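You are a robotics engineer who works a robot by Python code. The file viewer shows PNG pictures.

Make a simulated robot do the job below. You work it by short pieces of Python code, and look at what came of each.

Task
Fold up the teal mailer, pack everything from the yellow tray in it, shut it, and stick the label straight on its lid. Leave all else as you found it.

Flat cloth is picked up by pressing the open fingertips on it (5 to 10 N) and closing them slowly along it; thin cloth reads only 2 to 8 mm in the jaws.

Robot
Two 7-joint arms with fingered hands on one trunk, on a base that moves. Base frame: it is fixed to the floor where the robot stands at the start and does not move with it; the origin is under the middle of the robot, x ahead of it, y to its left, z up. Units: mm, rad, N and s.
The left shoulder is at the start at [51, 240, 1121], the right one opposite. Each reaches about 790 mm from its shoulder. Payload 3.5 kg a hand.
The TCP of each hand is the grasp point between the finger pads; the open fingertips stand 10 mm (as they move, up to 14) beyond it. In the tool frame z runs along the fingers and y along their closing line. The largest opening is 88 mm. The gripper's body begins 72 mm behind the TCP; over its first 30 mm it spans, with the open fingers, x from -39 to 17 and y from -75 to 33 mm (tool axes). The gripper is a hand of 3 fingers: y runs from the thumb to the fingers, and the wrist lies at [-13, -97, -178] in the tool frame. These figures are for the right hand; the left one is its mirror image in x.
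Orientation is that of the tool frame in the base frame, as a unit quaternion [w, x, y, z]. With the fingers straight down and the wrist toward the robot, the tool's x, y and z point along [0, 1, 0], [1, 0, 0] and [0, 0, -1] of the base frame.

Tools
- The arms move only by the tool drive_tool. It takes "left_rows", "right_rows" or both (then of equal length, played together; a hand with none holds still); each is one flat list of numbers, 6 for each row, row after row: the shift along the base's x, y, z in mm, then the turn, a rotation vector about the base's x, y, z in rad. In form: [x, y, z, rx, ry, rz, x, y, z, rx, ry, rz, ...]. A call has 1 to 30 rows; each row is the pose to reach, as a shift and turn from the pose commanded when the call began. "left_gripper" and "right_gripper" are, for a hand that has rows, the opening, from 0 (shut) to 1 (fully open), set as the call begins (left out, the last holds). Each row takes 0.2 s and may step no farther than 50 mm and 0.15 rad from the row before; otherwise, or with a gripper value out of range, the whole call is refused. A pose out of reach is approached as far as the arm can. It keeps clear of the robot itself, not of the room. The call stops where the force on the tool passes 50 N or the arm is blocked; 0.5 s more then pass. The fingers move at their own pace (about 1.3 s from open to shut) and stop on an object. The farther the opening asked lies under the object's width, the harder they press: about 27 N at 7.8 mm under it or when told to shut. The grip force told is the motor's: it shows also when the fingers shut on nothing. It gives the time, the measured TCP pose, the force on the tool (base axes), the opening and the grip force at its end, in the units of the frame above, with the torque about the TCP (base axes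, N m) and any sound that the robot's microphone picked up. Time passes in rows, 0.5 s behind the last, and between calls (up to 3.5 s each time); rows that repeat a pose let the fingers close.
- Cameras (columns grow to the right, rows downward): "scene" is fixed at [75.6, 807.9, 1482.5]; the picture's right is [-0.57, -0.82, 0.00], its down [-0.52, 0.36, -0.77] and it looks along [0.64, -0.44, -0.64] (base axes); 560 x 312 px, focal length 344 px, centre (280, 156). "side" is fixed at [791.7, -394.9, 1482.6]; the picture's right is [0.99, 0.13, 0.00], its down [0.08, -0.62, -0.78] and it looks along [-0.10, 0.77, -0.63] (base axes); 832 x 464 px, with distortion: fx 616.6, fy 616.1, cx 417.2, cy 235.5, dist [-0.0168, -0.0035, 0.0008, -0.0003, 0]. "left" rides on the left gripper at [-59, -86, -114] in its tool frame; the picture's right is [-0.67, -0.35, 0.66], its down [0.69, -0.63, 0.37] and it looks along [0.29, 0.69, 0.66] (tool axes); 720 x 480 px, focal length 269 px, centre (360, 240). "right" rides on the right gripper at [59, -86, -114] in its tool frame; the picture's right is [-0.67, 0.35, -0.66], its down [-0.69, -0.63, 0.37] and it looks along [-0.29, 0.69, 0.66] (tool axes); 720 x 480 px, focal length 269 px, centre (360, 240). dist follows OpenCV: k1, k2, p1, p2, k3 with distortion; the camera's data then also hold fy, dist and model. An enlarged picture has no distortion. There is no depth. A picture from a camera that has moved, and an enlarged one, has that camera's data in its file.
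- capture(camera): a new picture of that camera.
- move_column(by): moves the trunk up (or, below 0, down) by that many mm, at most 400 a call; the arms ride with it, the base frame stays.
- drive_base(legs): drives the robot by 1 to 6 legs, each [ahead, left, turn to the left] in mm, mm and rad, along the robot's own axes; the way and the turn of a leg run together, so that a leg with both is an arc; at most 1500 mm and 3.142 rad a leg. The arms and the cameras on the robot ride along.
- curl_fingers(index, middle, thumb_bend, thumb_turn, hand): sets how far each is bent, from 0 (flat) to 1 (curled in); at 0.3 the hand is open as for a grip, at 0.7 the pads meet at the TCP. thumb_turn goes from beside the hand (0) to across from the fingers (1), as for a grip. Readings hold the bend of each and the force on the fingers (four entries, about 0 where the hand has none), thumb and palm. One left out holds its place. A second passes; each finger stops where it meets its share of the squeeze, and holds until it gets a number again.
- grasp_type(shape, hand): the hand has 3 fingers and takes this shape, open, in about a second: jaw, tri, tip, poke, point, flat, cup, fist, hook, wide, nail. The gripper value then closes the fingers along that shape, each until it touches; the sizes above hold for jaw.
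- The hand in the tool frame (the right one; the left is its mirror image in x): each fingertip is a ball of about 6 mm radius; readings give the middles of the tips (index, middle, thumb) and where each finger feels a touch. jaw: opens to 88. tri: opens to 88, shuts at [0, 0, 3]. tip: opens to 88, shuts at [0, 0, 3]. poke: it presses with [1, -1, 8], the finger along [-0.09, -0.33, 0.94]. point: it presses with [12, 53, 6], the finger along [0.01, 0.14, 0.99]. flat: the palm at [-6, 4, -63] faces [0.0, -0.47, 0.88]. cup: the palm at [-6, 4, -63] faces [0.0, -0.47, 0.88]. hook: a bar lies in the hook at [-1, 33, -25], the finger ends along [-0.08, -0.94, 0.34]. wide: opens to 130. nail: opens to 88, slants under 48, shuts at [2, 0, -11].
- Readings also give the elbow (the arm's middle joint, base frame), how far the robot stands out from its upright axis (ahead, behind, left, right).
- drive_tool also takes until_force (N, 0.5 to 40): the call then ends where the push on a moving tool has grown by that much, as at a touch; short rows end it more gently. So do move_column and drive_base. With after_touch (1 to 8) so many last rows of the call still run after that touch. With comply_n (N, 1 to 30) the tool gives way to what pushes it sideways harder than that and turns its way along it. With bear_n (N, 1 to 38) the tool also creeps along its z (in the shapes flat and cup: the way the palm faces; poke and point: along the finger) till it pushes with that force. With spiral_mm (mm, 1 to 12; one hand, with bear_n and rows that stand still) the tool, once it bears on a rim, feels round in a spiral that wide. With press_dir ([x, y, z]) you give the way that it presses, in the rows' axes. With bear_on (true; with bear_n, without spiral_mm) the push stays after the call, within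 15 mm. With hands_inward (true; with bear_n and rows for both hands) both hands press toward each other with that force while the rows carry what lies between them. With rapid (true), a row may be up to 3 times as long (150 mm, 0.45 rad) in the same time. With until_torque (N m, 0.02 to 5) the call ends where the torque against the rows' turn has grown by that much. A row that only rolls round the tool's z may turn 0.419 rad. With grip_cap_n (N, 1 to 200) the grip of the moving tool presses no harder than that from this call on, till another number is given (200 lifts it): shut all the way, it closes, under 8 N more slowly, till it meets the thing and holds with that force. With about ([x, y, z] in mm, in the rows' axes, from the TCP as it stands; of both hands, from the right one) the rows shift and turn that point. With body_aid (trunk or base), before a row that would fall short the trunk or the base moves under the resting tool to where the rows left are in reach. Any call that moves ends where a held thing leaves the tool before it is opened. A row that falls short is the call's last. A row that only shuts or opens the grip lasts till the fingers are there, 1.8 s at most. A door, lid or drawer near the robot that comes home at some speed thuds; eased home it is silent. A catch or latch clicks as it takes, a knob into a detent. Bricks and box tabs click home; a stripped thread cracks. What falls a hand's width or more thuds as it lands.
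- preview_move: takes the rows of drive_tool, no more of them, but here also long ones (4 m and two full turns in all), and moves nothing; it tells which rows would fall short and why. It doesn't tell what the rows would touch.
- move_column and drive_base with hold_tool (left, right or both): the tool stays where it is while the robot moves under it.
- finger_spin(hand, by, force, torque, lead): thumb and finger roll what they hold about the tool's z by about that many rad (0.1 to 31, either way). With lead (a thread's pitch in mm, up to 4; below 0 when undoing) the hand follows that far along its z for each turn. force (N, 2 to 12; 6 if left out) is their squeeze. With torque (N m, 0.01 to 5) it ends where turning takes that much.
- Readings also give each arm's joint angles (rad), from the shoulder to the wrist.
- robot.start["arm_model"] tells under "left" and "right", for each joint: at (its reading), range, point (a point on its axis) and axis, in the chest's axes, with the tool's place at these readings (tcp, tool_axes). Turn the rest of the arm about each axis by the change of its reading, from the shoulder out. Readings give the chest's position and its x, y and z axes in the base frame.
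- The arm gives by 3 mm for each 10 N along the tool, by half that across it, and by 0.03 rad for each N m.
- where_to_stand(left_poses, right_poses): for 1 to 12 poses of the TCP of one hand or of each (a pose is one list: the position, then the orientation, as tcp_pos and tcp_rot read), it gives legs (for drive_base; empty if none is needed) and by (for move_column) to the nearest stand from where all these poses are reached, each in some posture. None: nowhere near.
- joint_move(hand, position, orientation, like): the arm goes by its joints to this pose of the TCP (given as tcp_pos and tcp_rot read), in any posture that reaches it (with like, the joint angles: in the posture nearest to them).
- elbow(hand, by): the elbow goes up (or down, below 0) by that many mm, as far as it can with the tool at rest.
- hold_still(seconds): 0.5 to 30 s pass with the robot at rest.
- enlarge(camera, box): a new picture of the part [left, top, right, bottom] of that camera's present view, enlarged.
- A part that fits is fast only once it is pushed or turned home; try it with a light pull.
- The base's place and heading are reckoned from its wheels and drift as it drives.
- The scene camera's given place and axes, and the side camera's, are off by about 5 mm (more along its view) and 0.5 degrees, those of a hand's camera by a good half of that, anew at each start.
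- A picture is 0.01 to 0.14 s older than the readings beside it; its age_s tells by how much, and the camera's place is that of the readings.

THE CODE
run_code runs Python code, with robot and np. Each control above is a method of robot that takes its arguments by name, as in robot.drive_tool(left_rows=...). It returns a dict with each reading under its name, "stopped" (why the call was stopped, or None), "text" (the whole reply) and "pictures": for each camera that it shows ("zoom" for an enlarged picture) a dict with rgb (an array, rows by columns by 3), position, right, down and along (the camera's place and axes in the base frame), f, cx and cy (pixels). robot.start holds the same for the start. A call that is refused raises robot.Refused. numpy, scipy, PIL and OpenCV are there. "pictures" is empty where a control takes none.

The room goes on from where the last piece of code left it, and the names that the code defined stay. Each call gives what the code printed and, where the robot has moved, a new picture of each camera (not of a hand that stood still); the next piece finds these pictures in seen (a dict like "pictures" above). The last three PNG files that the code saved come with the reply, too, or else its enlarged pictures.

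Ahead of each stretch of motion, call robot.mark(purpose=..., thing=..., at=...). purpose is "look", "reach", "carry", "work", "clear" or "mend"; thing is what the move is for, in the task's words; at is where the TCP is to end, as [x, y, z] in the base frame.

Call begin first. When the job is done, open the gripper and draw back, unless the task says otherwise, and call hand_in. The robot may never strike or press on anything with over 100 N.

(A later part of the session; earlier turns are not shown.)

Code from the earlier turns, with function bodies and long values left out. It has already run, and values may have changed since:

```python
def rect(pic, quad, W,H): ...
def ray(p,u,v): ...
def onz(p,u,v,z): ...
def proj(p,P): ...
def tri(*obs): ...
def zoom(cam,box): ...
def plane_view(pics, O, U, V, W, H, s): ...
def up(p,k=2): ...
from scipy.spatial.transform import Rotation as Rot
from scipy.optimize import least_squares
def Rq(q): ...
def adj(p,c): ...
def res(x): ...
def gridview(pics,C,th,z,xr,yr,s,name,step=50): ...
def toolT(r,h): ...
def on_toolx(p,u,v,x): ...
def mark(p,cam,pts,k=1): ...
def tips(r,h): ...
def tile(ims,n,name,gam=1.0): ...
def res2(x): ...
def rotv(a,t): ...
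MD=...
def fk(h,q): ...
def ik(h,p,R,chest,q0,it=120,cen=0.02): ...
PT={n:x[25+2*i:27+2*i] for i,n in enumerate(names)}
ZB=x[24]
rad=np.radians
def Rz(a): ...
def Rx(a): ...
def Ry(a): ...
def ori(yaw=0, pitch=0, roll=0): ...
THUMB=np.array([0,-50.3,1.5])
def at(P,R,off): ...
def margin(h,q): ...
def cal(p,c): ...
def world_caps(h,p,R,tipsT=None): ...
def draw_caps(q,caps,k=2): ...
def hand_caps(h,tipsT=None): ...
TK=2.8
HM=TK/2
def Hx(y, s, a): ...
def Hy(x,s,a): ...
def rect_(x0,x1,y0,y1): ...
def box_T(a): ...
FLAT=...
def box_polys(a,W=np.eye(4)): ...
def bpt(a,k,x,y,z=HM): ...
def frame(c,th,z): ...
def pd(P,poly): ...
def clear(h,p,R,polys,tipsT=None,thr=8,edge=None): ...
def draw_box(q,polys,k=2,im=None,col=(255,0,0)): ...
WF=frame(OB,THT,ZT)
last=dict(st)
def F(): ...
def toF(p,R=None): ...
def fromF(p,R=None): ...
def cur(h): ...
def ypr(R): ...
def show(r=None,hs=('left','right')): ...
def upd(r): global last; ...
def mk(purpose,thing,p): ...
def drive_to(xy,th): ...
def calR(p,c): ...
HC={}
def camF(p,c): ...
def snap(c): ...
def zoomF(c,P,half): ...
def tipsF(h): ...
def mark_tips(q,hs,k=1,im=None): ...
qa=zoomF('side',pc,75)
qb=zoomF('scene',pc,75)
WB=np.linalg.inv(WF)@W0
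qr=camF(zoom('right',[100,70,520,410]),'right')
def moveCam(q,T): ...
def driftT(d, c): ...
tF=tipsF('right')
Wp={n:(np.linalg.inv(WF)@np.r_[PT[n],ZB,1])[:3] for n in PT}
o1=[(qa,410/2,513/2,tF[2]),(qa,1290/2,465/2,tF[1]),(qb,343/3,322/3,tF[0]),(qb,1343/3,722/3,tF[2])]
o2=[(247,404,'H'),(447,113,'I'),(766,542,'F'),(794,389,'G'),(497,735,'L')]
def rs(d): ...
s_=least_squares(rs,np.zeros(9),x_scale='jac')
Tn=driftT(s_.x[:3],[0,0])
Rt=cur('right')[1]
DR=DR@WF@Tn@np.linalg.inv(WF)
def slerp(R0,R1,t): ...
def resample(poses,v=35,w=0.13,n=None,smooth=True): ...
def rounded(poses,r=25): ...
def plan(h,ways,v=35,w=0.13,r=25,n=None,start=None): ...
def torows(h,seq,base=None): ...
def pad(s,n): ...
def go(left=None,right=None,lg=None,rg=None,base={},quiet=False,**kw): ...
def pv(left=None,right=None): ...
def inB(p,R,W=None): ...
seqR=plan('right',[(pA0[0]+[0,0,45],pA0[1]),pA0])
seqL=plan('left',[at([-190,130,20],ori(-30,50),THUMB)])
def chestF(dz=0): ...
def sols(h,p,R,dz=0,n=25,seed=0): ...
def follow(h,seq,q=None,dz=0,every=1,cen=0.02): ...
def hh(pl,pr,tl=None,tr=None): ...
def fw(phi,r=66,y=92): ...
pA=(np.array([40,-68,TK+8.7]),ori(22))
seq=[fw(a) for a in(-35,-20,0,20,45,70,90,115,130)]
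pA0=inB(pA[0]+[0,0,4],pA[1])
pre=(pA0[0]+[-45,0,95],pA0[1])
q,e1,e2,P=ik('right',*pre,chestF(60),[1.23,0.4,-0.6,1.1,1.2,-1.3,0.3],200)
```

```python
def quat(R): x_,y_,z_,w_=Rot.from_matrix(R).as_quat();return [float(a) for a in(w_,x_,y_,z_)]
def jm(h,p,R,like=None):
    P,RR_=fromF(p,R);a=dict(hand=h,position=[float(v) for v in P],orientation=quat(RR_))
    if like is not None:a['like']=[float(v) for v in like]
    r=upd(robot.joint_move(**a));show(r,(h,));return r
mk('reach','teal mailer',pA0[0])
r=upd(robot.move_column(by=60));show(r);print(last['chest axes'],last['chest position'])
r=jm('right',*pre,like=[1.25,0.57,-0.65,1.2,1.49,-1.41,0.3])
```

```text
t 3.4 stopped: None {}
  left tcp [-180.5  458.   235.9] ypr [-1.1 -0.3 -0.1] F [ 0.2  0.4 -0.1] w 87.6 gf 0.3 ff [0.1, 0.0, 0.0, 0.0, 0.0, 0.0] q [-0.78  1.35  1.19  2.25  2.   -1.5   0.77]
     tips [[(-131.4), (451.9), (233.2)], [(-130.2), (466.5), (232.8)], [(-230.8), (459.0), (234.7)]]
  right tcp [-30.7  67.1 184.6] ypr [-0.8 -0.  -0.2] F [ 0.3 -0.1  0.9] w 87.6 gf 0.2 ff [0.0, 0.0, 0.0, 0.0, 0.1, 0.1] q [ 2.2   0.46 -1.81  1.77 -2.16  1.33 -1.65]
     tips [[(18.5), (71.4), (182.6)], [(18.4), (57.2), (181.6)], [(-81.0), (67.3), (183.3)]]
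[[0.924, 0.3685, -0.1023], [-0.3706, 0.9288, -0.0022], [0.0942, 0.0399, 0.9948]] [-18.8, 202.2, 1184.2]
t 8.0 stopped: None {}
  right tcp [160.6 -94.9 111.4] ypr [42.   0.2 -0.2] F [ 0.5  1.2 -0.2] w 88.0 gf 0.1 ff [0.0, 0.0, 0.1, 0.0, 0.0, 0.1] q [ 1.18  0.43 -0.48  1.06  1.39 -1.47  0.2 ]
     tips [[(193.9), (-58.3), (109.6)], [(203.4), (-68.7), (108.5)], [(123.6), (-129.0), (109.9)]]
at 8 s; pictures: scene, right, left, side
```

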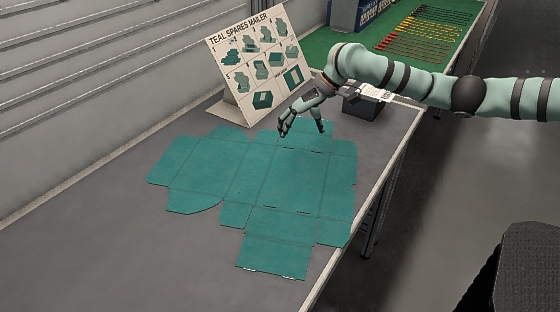

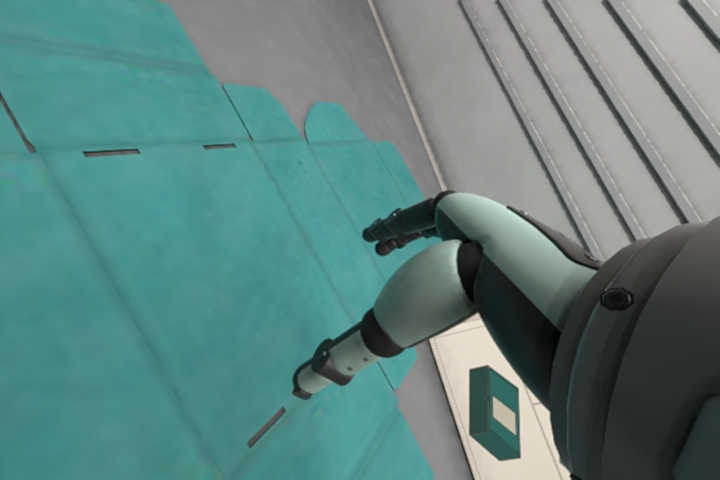

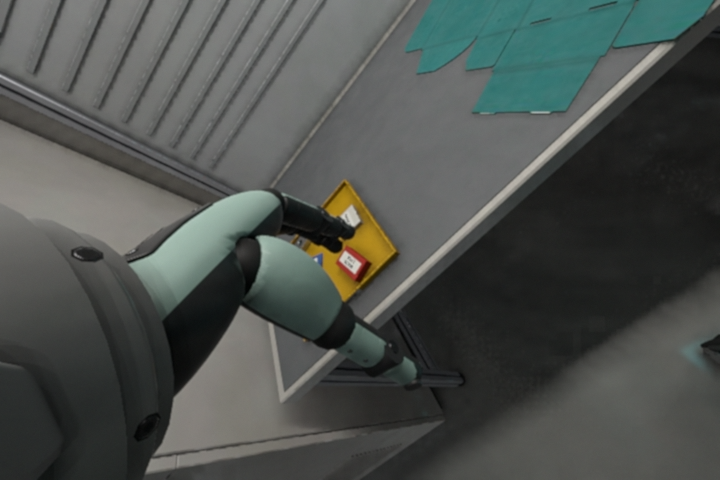

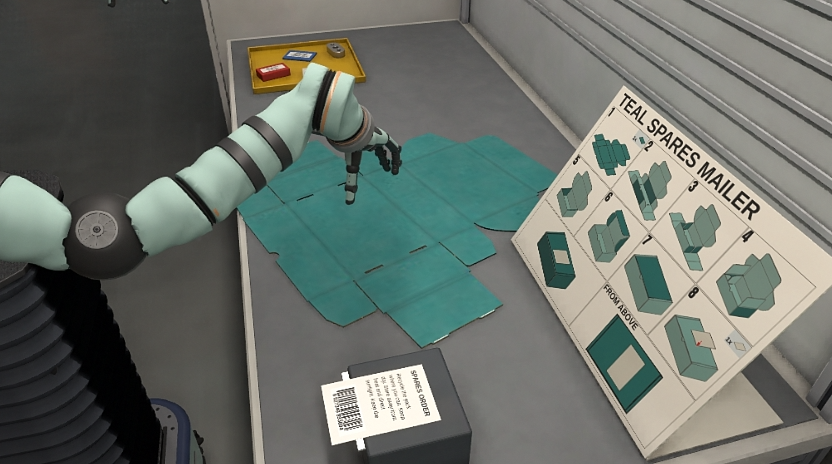

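```python
pA=(np.array([33,-66,TK+8.7]),ori(22))
pA0=inB(pA[0]+[0,0,5],pA[1])
def fw(phi,r=66,y=92): return at(bpt({'front':phi},'front',-77-r,y,HM-8.6),ori(np.interp(phi,[0,125],[-35,-25]),np.interp(phi,[0,60,125],[52,44,28])),THUMB)
rdy=at([-172,112,-38],ori(-35,50),THUMB)
seqL=plan('left',[at([-190,330,150],ori(-25,15),THUMB),at([-180,170,20],ori(-35,42),THUMB),rdy],v=42,r=120)
seqR=plan('right',[(pA0[0]+[0,0,35],pA0[1]),pA0],n=len(seqL))
pv(left=seqL,right=seqR)
q=follow('left',seqL,every=2)
seq=[fw(a) for a in(-35,-20,0,20,45,70,90,115,130)]
follow('left',seq,q)
for s in [rdy]+seq[:2]: print(clear('left',*s,box_polys({}),edge=-50,thr=15))
```

```text
preview 11 left hand would fall short: row 5, 6, 7, 8, 9, 10, 11 (row 5: joint 1, 4 at its end (1 is at the shoulder); short by 38.0 mm and 0.087 rad; another posture of the arm reaches the last pose; with body_aid the robot looks for a place from which the rows are in reach)
left fingertips at the last pose, as now bent (base frame): [[296.0, 402.0, 899.0], [300.0, 415.0, 899.0], [234.0, 420.0, 824.0]]
right fingertips at the last pose, as now bent (base frame): [[674.0, 418.0, 873.0], [687.0, 412.0, 872.0], [636.0, 326.0, 874.0]]
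   0 [-0.47  1.23  0.96  2.34  1.94 -1.61  0.79] m 0.17 err 0 elb [-520.  534.  264.]
   2 [-0.37  1.16  0.71  2.48  1.71 -1.37  0.67] m 0.03 err 0 elb [-510.  527.  231.]
   3 [-0.36  1.13  0.56  2.49  1.54 -1.22  0.61] m 0.02 err 17 elb [-510.  522.  218.]
   4 [-0.35  1.08  0.39  2.49  1.33 -1.07  0.57] m 0.02 err 36 elb [-512.  514.  200.]
   5 [-0.33  0.98  0.21  2.49  1.11 -0.95  0.5 ] m 0.02 err 47 elb [-517.  497.  169.]
   6 [-0.32  0.83  0.04  2.49  0.92 -0.84  0.38] m 0.02 err 42 elb [-528.  467.  133.]
   7 [-0.33  0.71 -0.12  2.49  0.77 -0.68  0.21] m 0.02 err 18 elb [-539.  437.  106.]
   8 [-0.33  0.63 -0.27  2.44  0.65 -0.49  0.06] m 0.07 err 0 elb [-546.  414.   90.]
   10 [-0.29  0.49 -0.5   2.18  0.44 -0.08 -0.17] m 0.33 err 0 elb [-542.  374.   65.]
   0 [-0.14  0.42 -0.51  2.05  0.44 -0.07 -0.16] m 0.47 err 0 elb [-499.  356.   46.]
   1 [-0.18  0.42 -0.5   2.12  0.43 -0.12 -0.14] m 0.4 err 0 elb [-510.  355.   47.]
   2 [-0.21  0.41 -0.48  2.21  0.43 -0.21 -0.1 ] m 0.31 err 0 elb [-518.  352.   48.]
   3 [-0.2   0.34 -0.44  2.3   0.41 -0.42 -0.01] m 0.22 err 0 elb [-518.  335.   42.]
   4 [-0.13  0.29 -0.42  2.36  0.38 -0.67  0.16] m 0.15 err 0 elb [-495.  321.   33.]
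   5 [ 0.02  0.28 -0.4   2.37  0.38 -0.92  0.36] m 0.15 err 0 elb [-448.  318.   29.]
   6 [ 0.16  0.31 -0.41  2.32  0.42 -1.11  0.52] m 0.19 err 0 elb [-400.  322.   34.]
   7 [ 0.32  0.34 -0.42  2.21  0.49 -1.27  0.66] m 0.3 err 0 elb [-351.  325.   47.]
   8 [ 0.39  0.38 -0.44  2.14  0.51 -1.28  0.73] m 0.37 err 0 elb [-330.  333.   57.]
{}
{'front:thenar': -12.7, 'front:thumb': -9.8, 'eFL:thenar': -6.3, 'eFL:thumb': -2.2}
{'front:thumb': -7.5, 'eFL:thumb': 2.8, 'front:thenar': 4.6, 'eFL:thenar': 7.4, 'front:ttip': 10.7}
at 8 s; pictures: scene, side
```

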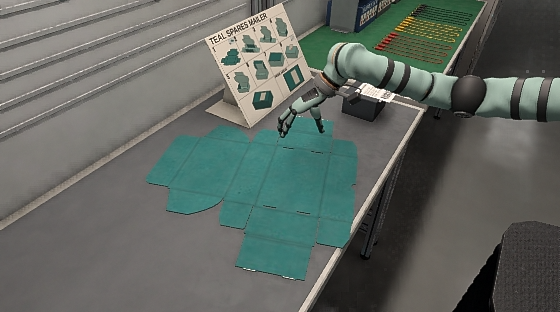

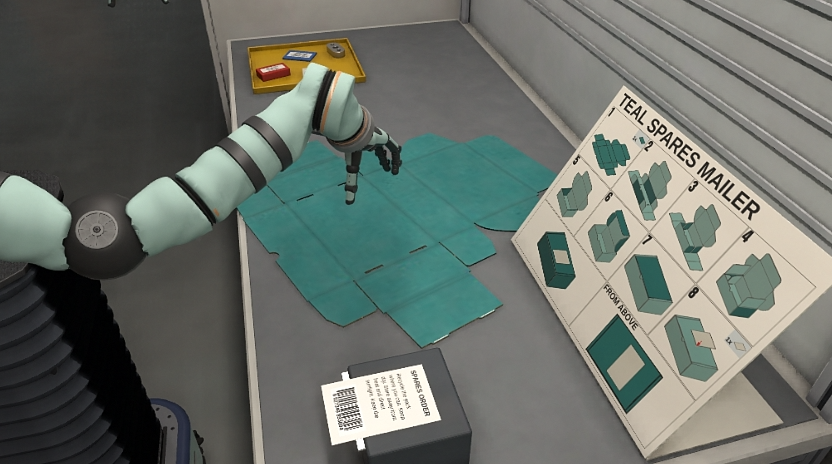

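```python
def fw(phi,r=67,y=92): return at(bpt({'front':phi},'front',-77-r,y,HM-8.6),ori(np.interp(phi,[0,125],[-18,-25]),np.interp(phi,[0,60,125],[42,38,26])),THUMB)
rdy=at([-172,102,-22],ori(-18,42),THUMB)
seqL=plan('left',[at([-185,350,70],ori(-10,15),THUMB),at([-182,190,-5],ori(-18,36),THUMB),rdy],v=42,r=120)
seqR=plan('right',[(pA0[0]+[0,0,35],pA0[1]),pA0],n=len(seqL))
pv(left=seqL,right=seqR)
q=follow('left',seqL,every=2)
seq=[fw(a) for a in(-15,0,20,45,70,90,115,130)]
follow('left',seq,q)
for s in seqL[4:]+seq[:2]: print(clear('left',*s,box_polys({},WB),edge=-50,thr=25),clear('left',*s,box_polys({}),edge=-50,thr=15))
pv(left=seqL+seq)
```

```text
preview 11 left hand would fall short: row 7, 8, 9, 10, 11 (row 7: joint 1, 2, 4, 7 at its end (1 is at the shoulder); short by 14.0 mm and 0.035 rad; another posture of the arm reaches the last pose; with body_aid the robot looks for a place from which the rows are in reach)
left fingertips at the last pose, as now bent (base frame): [[312.0, 412.0, 906.0], [313.0, 426.0, 905.0], [238.0, 411.0, 840.0]]
right fingertips at the last pose, as now bent (base frame): [[674.0, 418.0, 873.0], [687.0, 412.0, 872.0], [636.0, 326.0, 874.0]]
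   0 [-0.48  1.21  0.92  2.34  1.86 -1.61  0.82] m 0.17 err 0 elb [-524.  531.  257.]
   2 [-0.39  1.04  0.6   2.47  1.47 -1.41  0.77] m 0.05 err 0 elb [-526.  511.  200.]
   3 [-0.37  0.95  0.44  2.49  1.25 -1.3   0.73] m 0.02 err 3 elb [-529.  496.  172.]
   4 [-0.35  0.84  0.27  2.49  1.03 -1.2   0.68] m 0.02 err 13 elb [-534.  473.  142.]
   5 [-0.35  0.71  0.12  2.49  0.81 -1.1   0.6 ] m 0.02 err 19 elb [-544.  443.  113.]
   6 [-0.37  0.59 -0.03  2.49  0.61 -0.97  0.51] m 0.02 err 17 elb [-556.  409.   91.]
   7 [-0.38  0.49 -0.17  2.49  0.4  -0.82  0.43] m 0.02 err 3 elb [-567.  379.   77.]
   8 [-0.39  0.4  -0.31  2.44  0.18 -0.67  0.4 ] m 0.07 err 0 elb [-572.  352.   66.]
   10 [-0.36  0.23 -0.54  2.29 -0.29 -0.51  0.53] m 0.22 err 0 elb [-567.  295.   47.]
   0 [-0.21  0.24 -0.55  2.22 -0.32 -0.59  0.67] m 0.3 err 0 elb [-523.  303.   34.]
   1 [-0.18  0.3  -0.59  2.28 -0.33 -0.69  0.76] m 0.23 err 0 elb [-514.  318.   36.]
   2 [-0.11  0.35 -0.61  2.36 -0.2  -0.85  0.79] m 0.16 err 0 elb [-490.  334.   36.]
   3 [ 0.01  0.38 -0.59  2.4  -0.01 -1.02  0.79] m 0.11 err 0 elb [-453.  340.   36.]
   4 [ 0.14  0.38 -0.54  2.39  0.19 -1.18  0.79] m 0.13 err 0 elb [-408.  340.   38.]
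   5 [ 0.26  0.39 -0.5   2.33  0.36 -1.29  0.81] m 0.19 err 0 elb [-369.  340.   46.]
   6 [ 0.39  0.42 -0.48  2.21  0.51 -1.34  0.83] m 0.3 err 0 elb [-329.  344.   62.]
   7 [ 0.45  0.45 -0.5   2.13  0.55 -1.31  0.84] m 0.38 err 0 elb [-312.  349.   72.]
{} {}
{} {}
{} {}
{} {}
{} {}
{} {}
{} {}
{} {'front:thumb': -8.9, 'front:ttip': 4.0, 'eFL:thumb': 12.4, 'front:thenar': 13.5}
{} {'front:ttip': -8.5, 'front:thumb': -4.9, 'eFL:thumb': 14.2, 'eFL:ttip': 15.0}
preview 19 left hand would fall short: row 7, 8, 9, 10, 11, 12, 13, 14, 15, 16, 17, 18, 19 (row 7: joint 1, 2, 4, 7 at its end (1 is at the shoulder); short by 14.0 mm and 0.035 rad; another posture of the arm reaches the last pose; with body_aid the robot looks for a place from which the rows are in reach)
left fingertips at the last pose, as now bent (base frame): [[453.0, 444.0, 963.0], [454.0, 458.0, 962.0], [364.0, 452.0, 920.0]]
at 8 s; pictures: scene, side
```

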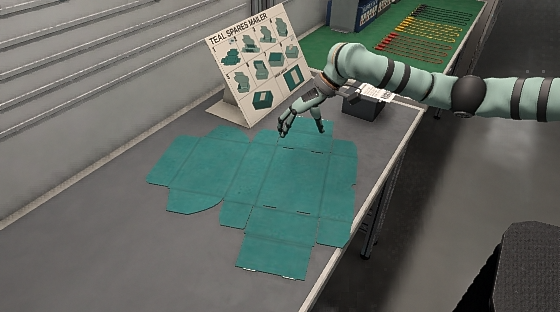

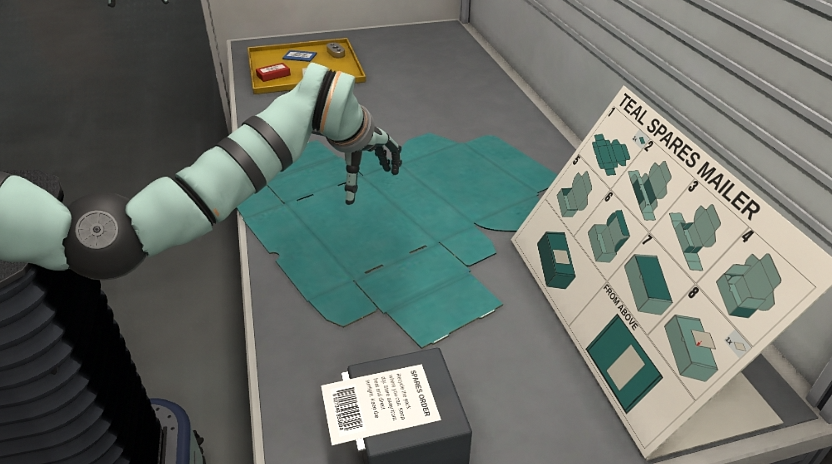

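```python
mk('reach','teal mailer',pA0[0])
seqR=plan('right',[(pA0[0]+[0,0,35],pA0[1]),pA0],v=25)
r=go(right=seqR,quiet=True)
p,R=cur('right')
r=go(right=[(p+[0,0,-d],R) for d in(3,6,9,12)],until_force=4)
print(r['text'])
```

```text
rows 5 ["right joints allow a turn about the tool's z of: [1.222, 0.0]"]
rows 4 ['right_touch: [-, [-9.1, 52.3, 10.4], -]', "right joints allow a turn about the tool's z of: [0.0, 0.0]", "stopped in row 3 (right hand): the force on the tool changed by as much as was asked; the commanded pose now lies on the row's line, as far along as the tool got"]
t 11.5 stopped: stopped in row 3 (right hand): the force on the tool changed by as much as was asked; the commanded pose now lies on the row's line, as far along as the tool got {}
  left tcp [-179.9  456.5  236.9] ypr [-1.1 -0.3 -0. ] F [ 0.2 -0.2  0.8] w 87.6 gf 0.0 ff [0.0, 0.1, 0.1, 0.0, 0.0, 0.0] q [-0.78  1.34  1.2   2.25  2.   -1.51  0.77]
     tips [[(-130.8), (450.4), (234.3)], [(-129.7), (465.0), (233.8)], [(-230.2), (457.4), (235.6)]]
  right tcp [199.5 -95.8  13.8] ypr [41.8  0.3  0.3] F [-0.  -0.3  1. ] w 87.9 gf 0.1 ff [0.0, 1.0, 0.1, 0.0, 0.1, 0.0] q [ 1.36  0.2  -0.45  0.24  1.39 -1.04 -0.44]
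     tips [[(232.8), (-59.3), (12.1)], [(242.4), (-69.8), (11.0)], [(162.3), (-129.7), (12.2)]]
time_s: 11.5
left_tcp_pos: [96.0, 736.4, 1096.4]
left_tcp_rot: [-0.001, 0.563, 0.827, -0.002]
left_wrist_force: [0.3, -0.1, 0.8]
left_ft_torque: [0.01, 0.01, -0.01]
left_gripper_width: 87.6
left_gripper_force: 0.0
left_shape: jaw
left_bend: [0.3, 0.3, 0.3, 0.97]
left_finger forces: [0.0, 0.1, 0.1, 0.0, 0.0, 0.0]
left_fingertips: [[-5.2, 49.2, 2.4], [9.4, 50.1, 2.8], [0.0, -50.3, 1.5]]
left_joint angles: [-0.782, 1.344, 1.199, 2.251, 2.0, -1.508, 0.77]
left_elbow: [-269.4, 669.4, 1183.1]
right_tcp_pos: [658.3, 372.0, 873.3]
right_tcp_rot: [-0.002, 0.222, 0.975, 0.003]
right_wrist_force: [0.1, -0.3, 1.0]
right_ft_torque: [0.07, -0.04, -0.01]
right_gripper_width: 87.9
right_gripper_force: 0.1
right_shape: jaw
right_bend: [0.3, 0.3, 0.3, 0.97]
right_finger forces: [0.0, 1.0, 0.1, 0.0, 0.1, 0.0]
right_fingertips: [[5.0, 49.2, 1.9], [-9.2, 49.3, 3.0], [-0.5, -50.3, 1.3]]
right_touch: [-, [-9.1, 52.3, 10.4], -]
right_joint angles: [1.358, 0.199, -0.447, 0.243, 1.386, -1.038, -0.442]
right_elbow: [382.4, 138.2, 1115.4]
right joints allow a turn about the tool's z of: [0.0, 0.0]
trunk travel left (down, up): [-261.0, 194.0]
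robot x, y, heading: [-17.4, 196.1, 0.373]
stands out: [753.0, 264.0, 593.0, 302.0]
chest position: [-19.1, 201.2, 1185.0]
chest axes: [[0.9239, 0.3685, -0.1028], [-0.3706, 0.9288, -0.0014], [0.0949, 0.0394, 0.9947]]
stopped in row 3 (right hand): the force on the tool changed by as much as was asked; the commanded pose now lies on the row's line, as far along as the tool got
at 11 s; pictures: scene, right, side
```

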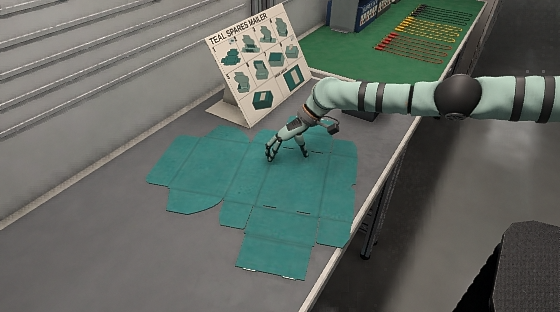

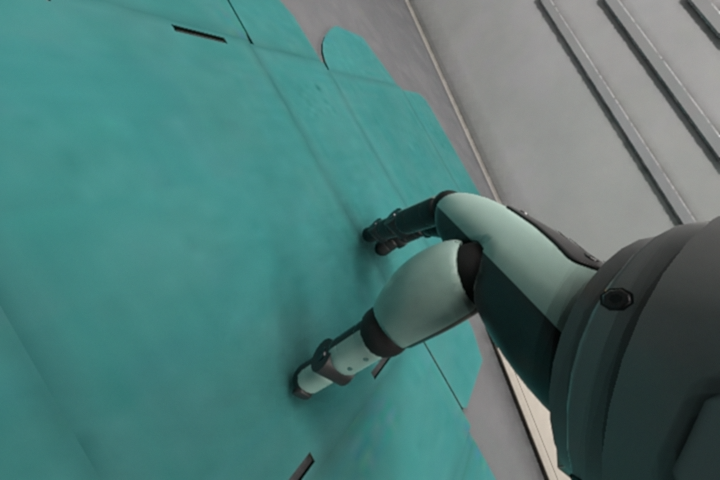

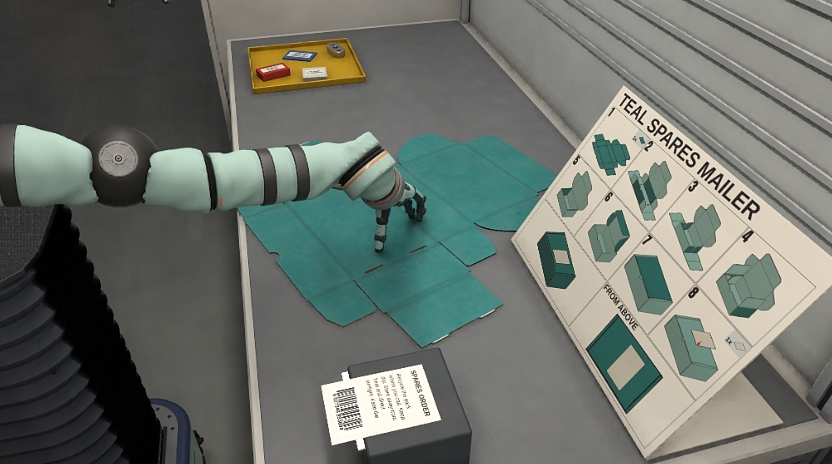

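```python
p,R=cur('right');Wi=np.linalg.inv(WB);pb=Wi[:3,:3]@p+Wi[:3,3];Rb=ori(22,1.0)
th0=np.arctan2(WB[1,0],WB[0,0])
def Ws(s): return frame(WB[:2,3]*(1-s),th0*(1-s**1.6),0)
ss=[0,0,0,0]+list((1-np.cos(np.linspace(0,np.pi,15)[1:]))/2)
seq=[inB(pb,Rb,Ws(s)) for s in ss]
for s in(0,.25,.5,.75,1): print(s,(Ws(s)@[274,-178.3,0,1])[:2].round(),(Ws(s)@[-71,-285,0,1])[:2].round(),(Ws(s)@[71,-285,0,1])[:2].round())
pv(right=seq)
mk('carry','teal mailer',seq[-1][0])
r=go(right=seq,bear_n=9,bear_on=True)
```

```text
0 [ 463. -119.] [ 175. -337.] [ 309. -289.]
0.25 [ 424. -120.] [ 128. -327.] [ 263. -284.]
0.5 [ 380. -133.] [  69. -316.] [ 207. -283.]
0.75 [ 331. -153.] [   2. -303.] [ 143. -285.]
1 [ 274. -178.] [ -71. -285.] [  71. -285.]
preview 18 every row is in reach
right fingertips at the last pose, as now bent (base frame): [[525.0, 373.0, 870.0], [535.0, 364.0, 869.0], [458.0, 300.0, 870.0]]
rows 18 ['right_touch: [-, [-6.5, 52.7, 9.4], -]', "right joints allow a turn about the tool's z of: [1.396, -2.269]"]
t 15.6 stopped: None {}
  left tcp [-180.1  456.8  236.9] ypr [-1.1 -0.3 -0. ] F [-0.  -0.5 -0.3] w 87.6 gf 0.2 ff [0.0, 0.0, 0.0, 0.0, 0.1, 0.1] q [-0.78  1.35  1.2   2.25  2.   -1.51  0.77]
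     tips [[(-131.0), (450.7), (234.3)], [(-129.9), (465.3), (233.8)], [(-230.4), (457.7), (235.6)]]
  right tcp [ 32.3 -66.7  10.7] ypr [21.9  1.6 -0.5] F [ 4.8 -0.2  8.4] w 82.2 gf 0.0 ff [0.0, 8.9, 0.0, 0.0, 0.1, 0.0] q [ 0.72  0.41 -0.61  1.73  0.88 -1.58  0.94]
     tips [[(76.2), (-43.7), (10.1)], [(81.6), (-56.9), (9.1)], [(-15.0), (-84.3), (8.2)]]
at 16 s; pictures: scene, right, side
```

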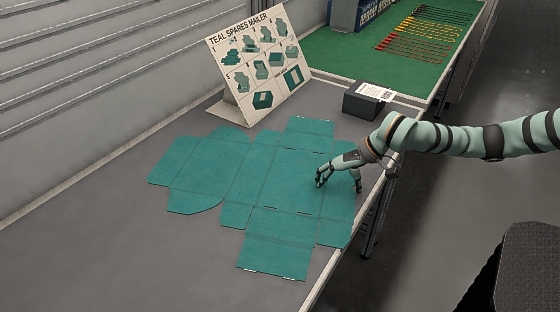

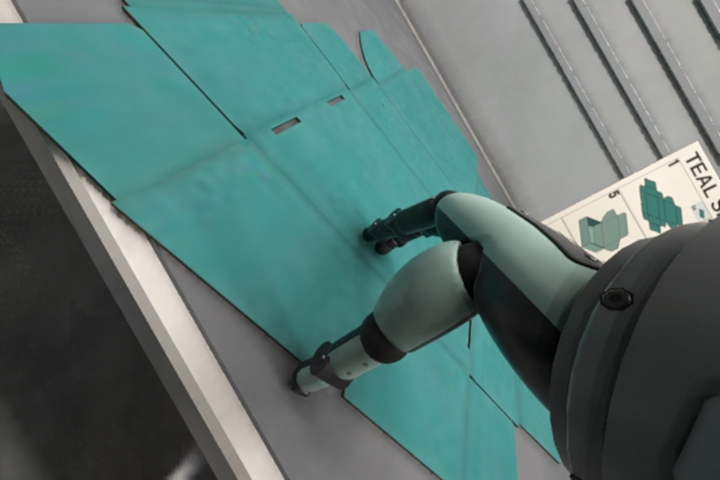

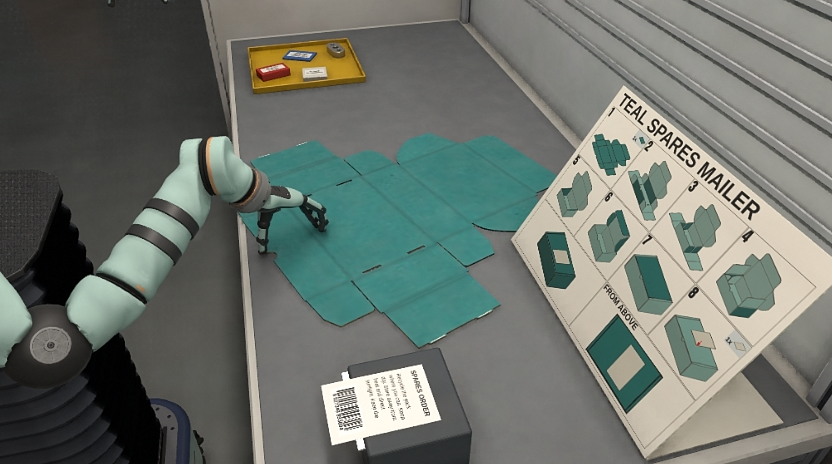

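```python
mk('mend','teal mailer',inB([-25,-45,0],np.eye(3))[0])
r=upd(robot.grasp_type(shape='wide',hand='right'));show(r,('right',));print(last['right_fingertips'],last['right_bend'])
qs=zoomF('side',[145,-45,0],330);draw_box(qs,box_polys({},WB)).save('a.png')
qs2=zoomF('side',cur('right')[0]+[0,0,30],110);up(qs2).save('b.png')
```

```text
t 16.5 stopped: None {}
  right tcp [ 31.7 -67.3   6.6] ypr [22.1  0.5 -0.4] F [-0.1 -0.3  1.1] w 99.4 gf 0.1 ff [0.0, 0.0, 0.0, 0.0, 0.0, 0.0] q [ 0.72  0.41 -0.61  1.72  0.9  -1.59  0.94]
     tips [[(93.4), (-36.5), (16.3)], [(99.6), (-48.5), (17.5)], [(-33.2), (-93.8), (18.0)]]
[[5.2, 68.9, -9.1], [-8.3, 70.1, -10.2], [-0.2, -70.0, -12.1]] [0.12, 0.16, 0.0, 0.9]
at 17 s; pictures: scene, right, side, a.png, b.png
```

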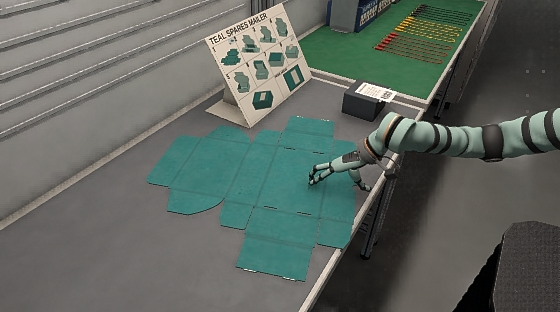

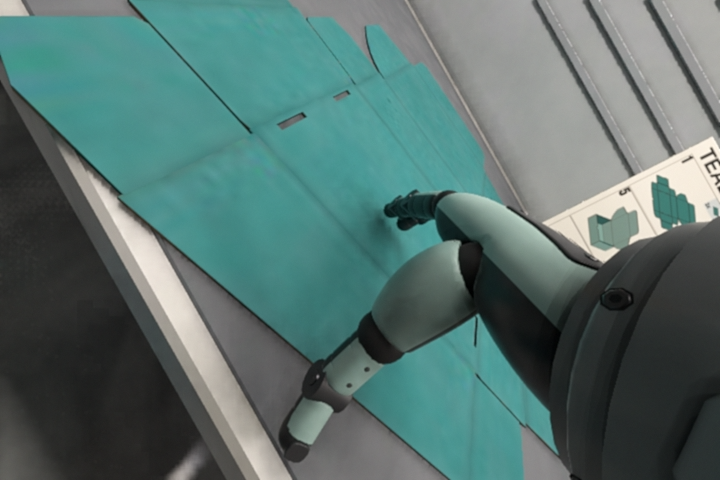

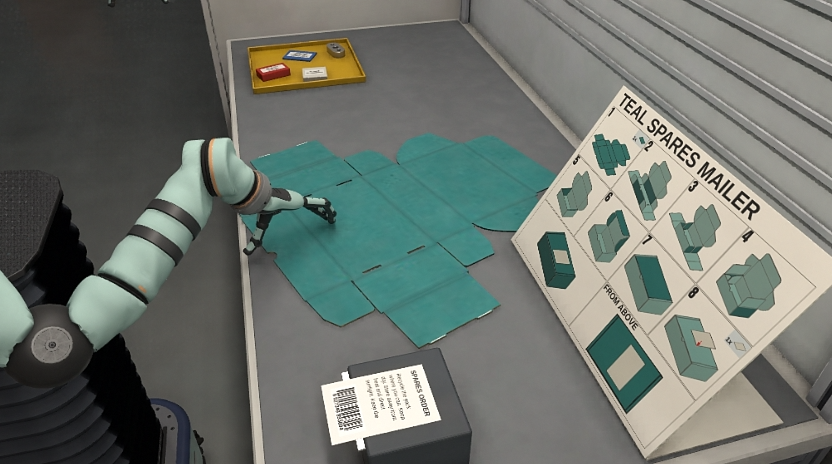

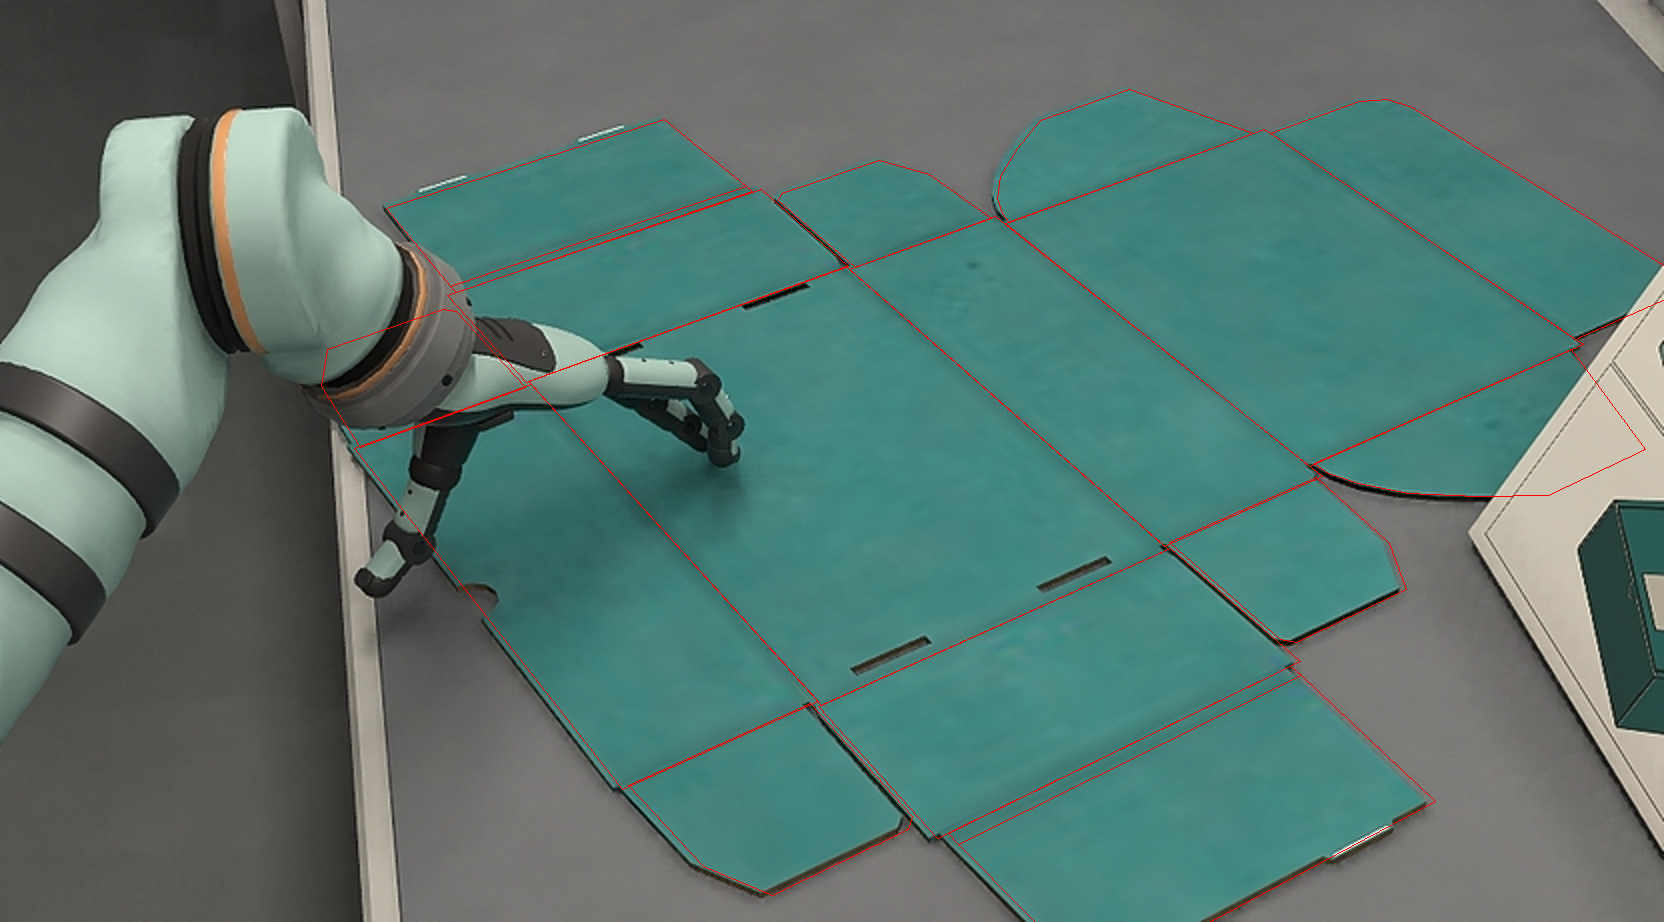

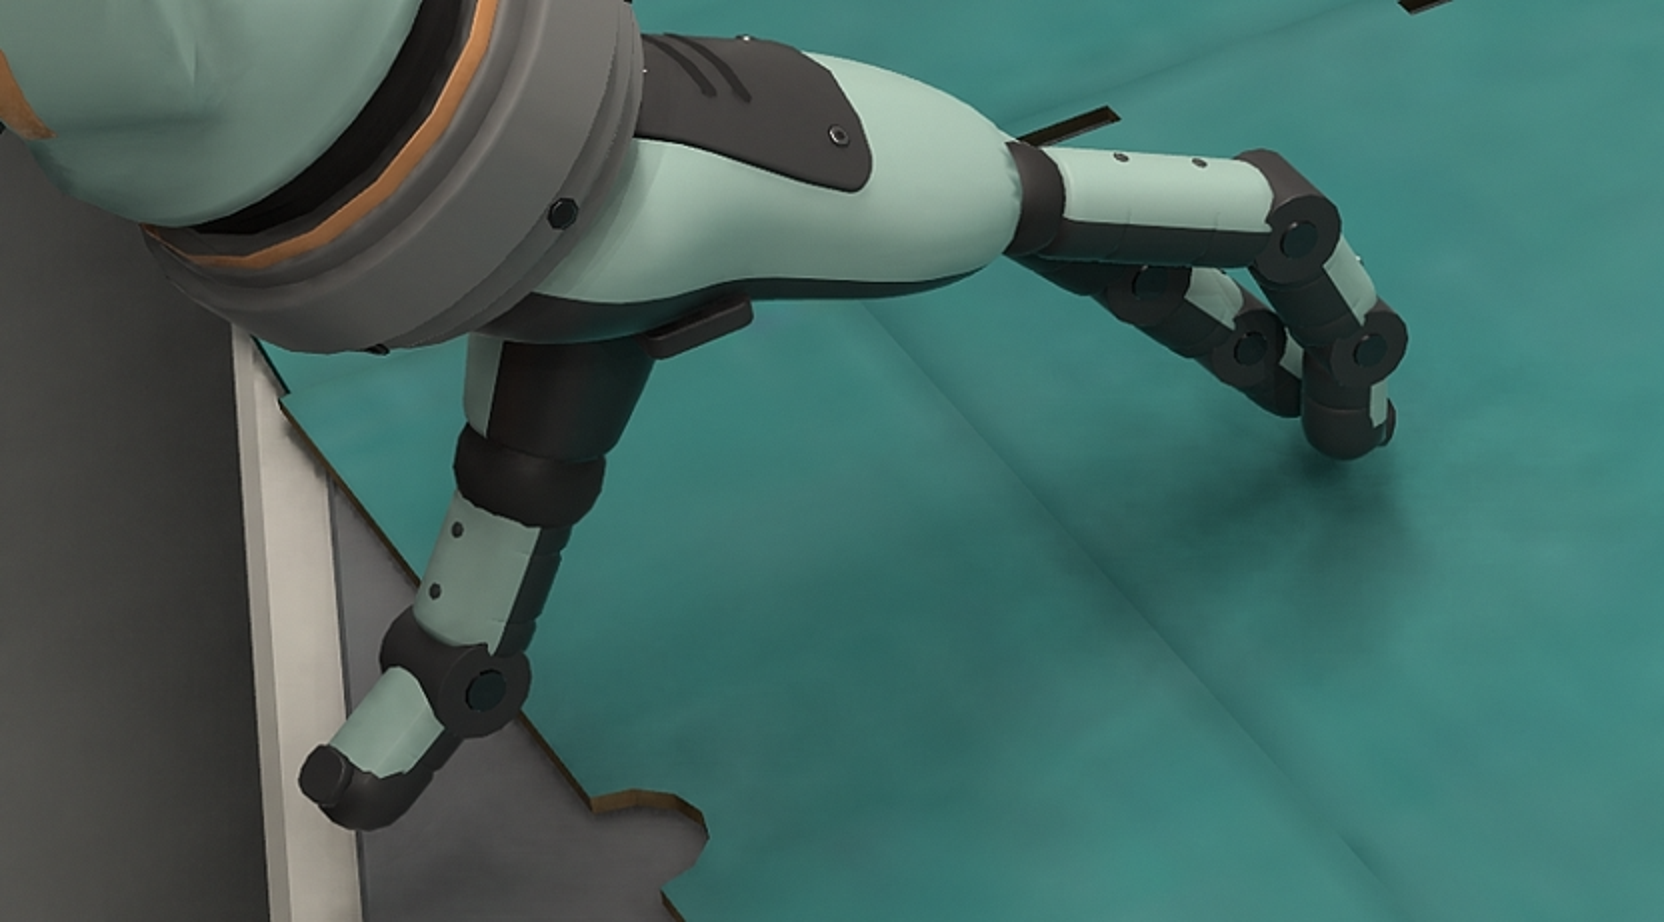

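```python
from scipy.ndimage import map_coordinates,gaussian_filter
def teal(q):
    a=q['rgb'].astype(float);return gaussian_filter(((a[...,1]+a[...,2])/2-a[...,0])/(a.mean(2)+25),0.8)
def Wof(v): 
    W=np.eye(4);W[:3,:3]=Rz(rad(v.get('th',0)))@Ry(-rad(v.get('tilt',0)))@Rx(rad(v.get('rol',0)));W[:3,3]=[v.get('x',0),v.get('y',0),v.get('z',0)];return W
def edge_pts(keys):
    out=[]
    for k in keys:
        P=np.array(FLAT[k],float);c=P.mean(0)
        for a,b in zip(P,np.roll(P,-1,0)):
            L=np.linalg.norm(b-a);n=np.array([(b-a)[1],-(b-a)[0]])/L;n*=np.sign(n@((a+b)/2-c))
            for t in np.arange(4,L-3,6)/L: out.append((k,a+(b-a)*t,n,(b-a)/L))
    return out
def fit_sil(pics,v,free,keys=None,rng_=(10,5,3),verbose=True):
    "fit pose/angles to the teal silhouette"
    v=dict(v);E=edge_pts(keys or FLAT);TI=[teal(q) for q in pics]
    def pts(v,idx,zz,dd=0,tt=0):
        T=box_T(v);W=Wof(v);M={k:W@T[k] for k in T}
        return np.array([(M[E[i][0]]@[*(E[i][1]+dd*E[i][2]+tt*E[i][3]),z,1])[:3] for i,z in zip(idx,zz)])
    for rmm in rng_:
        O=[]
        for q,ti in zip(pics,TI):
            idx=np.arange(len(E));a=pts(v,idx,[TK]*len(E));b=pts(v,idx,[0]*len(E))
            zz=np.where(np.linalg.norm(a-q['position'],axis=1)<np.linalg.norm(b-q['position'],axis=1),TK,0)
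            P=pts(v,idx,zz);u=proj(q,P);t=proj(q,pts(v,idx,zz,0,1))-u;t/=np.linalg.norm(t,axis=1)[:,None];n=np.c_[t[:,1],-t[:,0]]
            n*=np.sign(((proj(q,pts(v,idx,zz,1))-u)*n).sum(1))[:,None];dep=(P-q['position'])@q['along'];k=q['f']/np.maximum(dep,20)
            s=np.linspace(-1,1,41)[None]*(rmm*k+3)[:,None];U=u[:,None]+s[...,None]*n[:,None]
            val=map_coordinates(ti,[U[...,1]-.5,U[...,0]-.5],order=1,cval=np.nan)
            lum=map_coordinates(q['rgb'].mean(2),[U[...,1]-.5,U[...,0]-.5],order=1,cval=np.nan)
            ok=(dep>30)&(val[:,:3].min(1)>.33)&(val[:,-3:].max(1)<.1)
            for i in np.where(ok)[0]:
                th=(val[i,:3].mean()+val[i,-3:].mean())/2;j=np.argmax(val[i]<th)
                if (val[i,j:]>th).any(): continue
                f=(val[i,j-1]-th)/(val[i,j-1]-val[i,j]);O.append((q,i,zz[i],U[i,j-1]+f*(U[i,j]-U[i,j-1]),n[i],k[i]))
        if len(O)<5: print('few edges');return v
        def rs(x):
            w={**v,**dict(zip(free,x))};P=pts(w,[o[1] for o in O],[o[2] for o in O])
            return np.r_[[((proj(o[0],p)-o[3])@o[4])/o[5] for o,p in zip(O,P)],(x-x0)*.02]
        x0=np.array([v.get(k,0) for k in free],float);s=least_squares(rs,x0,loss='soft_l1',f_scale=.7,diff_step=None);v.update({k:round(float(a),2) for k,a in zip(free,s.x)})
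    if verbose:
        from collections import Counter
        print({k:v[k] for k in free},'med',np.median(abs(s.fun)).round(2),dict(Counter(E[o[1]][0] for o in O)))
    return v
BX=dict(x=144,y=-45,th=19.6)
qc=zoomF('scene',[145,-45,0],380)
BX=fit_sil([qs,qc],BX,['x','y','th'],rng_=(5,3));WB=Wof(BX)
WIDE=np.array(last['right_fingertips'])
for yaw,c in((45,[-26,-45]),(30,[-15,-50]),(20,[-10,-55])):
    pB=(np.array(c+[0.]),ori(yaw,.8))
    for b in(105,115,125):
        P=box_polys({'back':b,'lid':12});print(yaw,b,clear('right',*pB,{k:P[k] for k in('back','lid','tuck','dustR')},WIDE,thr=10))
```

```text
{'x': 142.08, 'y': -44.26, 'th': 19.71} med 0.36 {'front': 53, 'back': 1, 'lid': 6, 'tuck': 91, 'eBL': 37, 'dustL': 62, 'outL': 6, 'inL': 55, 'eFR': 34, 'eBR': 36, 'dustR': 43, 'outR': 13, 'inR': 79, 'floor': 1, 'eFL': 19}
45 105 {}
45 115 {'lid:wrist': -8.7, 'dustR:wrist': -8.0, 'tuck:wrist': -7.5}
45 125 {'lid:wrist': -41.9, 'dustR:wrist': -38.6, 'tuck:wrist': -38.2, 'dustR:flange': -10.4, 'lid:flange': -9.7, 'back:prox1': 3.6, 'back:mid1': 4.2, 'lid:prox1': 5.7, 'lid:palm': 6.5, 'tuck:flange': 6.7, 'lid:mid1': 7.4}
30 105 {'back:prox1': 8.2, 'back:mid1': 8.6, 'back:tip1': 9.6}
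30 115 {'tuck:wrist': -5.1, 'lid:wrist': -4.3, 'dustR:wrist': -2.7, 'back:prox1': -1.7, 'back:mid1': -1.1, 'back:tip1': 4.0, 'lid:prox1': 8.2}
30 125 {'tuck:wrist': -45.8, 'lid:wrist': -41.2, 'dustR:wrist': -35.0, 'lid:flange': -9.9, 'back:prox1': -9.0, 'back:mid1': -8.4, 'dustR:flange': -4.5, 'lid:prox1': -3.9, 'back:tip1': -2.0, 'lid:palm': -1.0, 'tuck:flange': 7.6, 'back:prox0': 8.7, 'back:mid0': 9.3}
20 105 {'back:mid1': 0.0, 'back:prox1': 0.5, 'back:tip1': 1.0}
20 115 {'back:prox1': -8.8, 'back:mid1': -8.2, 'back:tip1': -4.1, 'tuck:wrist': -2.1, 'lid:wrist': -0.8, 'dustR:wrist': 2.1, 'lid:prox1': 4.7, 'back:mid0': 8.5, 'back:tip0': 9.5}
20 125 {'tuck:wrist': -47.1, 'lid:wrist': -37.4, 'dustR:wrist': -28.8, 'lid:flange': -10.1, 'back:prox1': -8.4, 'back:tip1': -7.4, 'lid:prox1': -7.1, 'back:mid1': -6.9, 'dustR:flange': -6.1, 'lid:palm': -3.9, 'back:prox0': 0.6, 'back:mid0': 1.2, 'back:tip0': 3.5, 'lid:prox0': 4.7, 'tuck:flange': 8.5}
at 17 s; pictures: 079_zoom.png
```

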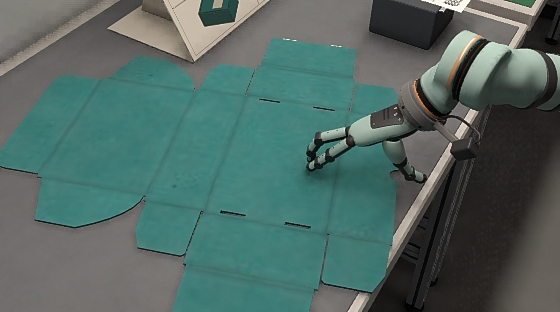

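```python
pb=np.array([-26,-45,1.5]);Rb=ori(45,.8)
t0=inB(pb,Rb)
p,R=cur('right')
seq=plan('right',[(p*.7+t0[0]*.3+[0,0,10],slerp(R,t0[1],.3)),(t0[0]+[-8,0,12],slerp(R,t0[1],.95)),t0],v=25)
pv(right=seq)
mk('reach','teal mailer',t0[0])
r=go(right=seq,quiet=True)
th0=rad(BX['th']);c0=np.array([BX['x'],BX['y']])
def Ws(s): return frame(c0*(1-s),th0*(1-s**1.6),0)
pb[2]=cur('right')[0][2]
seq=[inB(pb,Rb,Ws(s)) for s in(0,0,0,0,0,.03,.08,.14,.2)]
mk('carry','teal mailer',pb)
r=go(right=seq,bear_n=9,bear_on=True)
qs=zoomF('side',[125,-45,0],330);v=fit_sil([qs],{**BX,'x':BX['x']*.8,'y':BX['y']*.8,'th':18.2},['x','y','th'],rng_=(12,5,3));print(c0*.8)
draw_box(qs,box_polys({},Wof(v))).save('a.png')
```

```text
preview 6 every row is in reach
right fingertips at the last pose, as now bent (base frame): [[596.0, 418.0, 873.0], [610.0, 418.0, 873.0], [592.0, 276.0, 872.0]]
rows 6 ["right joints allow a turn about the tool's z of: [2.269, -0.175]"]
rows 9 ['right_touch: [-, [-8.4, 76.2, -7.5], [0.2, -70.8, -9.2]]', "right joints allow a turn about the tool's z of: [2.443, -0.524]"]
t 21.2 stopped: None {}
  left tcp [-180.4  456.5  237.1] ypr [-1.1 -0.3 -0. ] F [ 0.2 -0.1 -0.6] w 87.6 gf 0.1 ff [0.0, 0.1, 0.0, 0.0, 0.0, 0.0] q [-0.78  1.35  1.2   2.25  2.   -1.51  0.77]
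     tips [[(-131.3), (450.4), (234.5)], [(-130.1), (464.9), (234.0)], [(-230.7), (457.4), (235.8)]]
  right tcp [104.  -88.2  -4.2] ypr [63.2  0.7 -0.3] F [ 4.1 -2.2 10.3] w 129.9 gf 0.1 ff [0.0, 5.7, 0.0, 0.0, 4.3, 0.0] q [ 0.97  0.41 -0.55  1.08  1.54 -1.34 -0.3 ]
     tips [[(130.7), (-23.1), (9.7)], [(145.8), (-28.0), (8.8)], [(71.7), (-152.3), (7.2)]]
{'x': 138.86, 'y': -44.52, 'th': 19.38} med 0.25 {'front': 1, 'lid': 1, 'tuck': 15, 'eFL': 5, 'eBL': 12, 'dustL': 16, 'outL': 1, 'brL': 9, 'inL': 27, 'eFR': 7, 'eBR': 8, 'dustR': 9, 'outR': 9, 'brR': 1, 'inR': 14}
[113.664 -35.408]
at 21 s; pictures: scene, right, side, a.png
```

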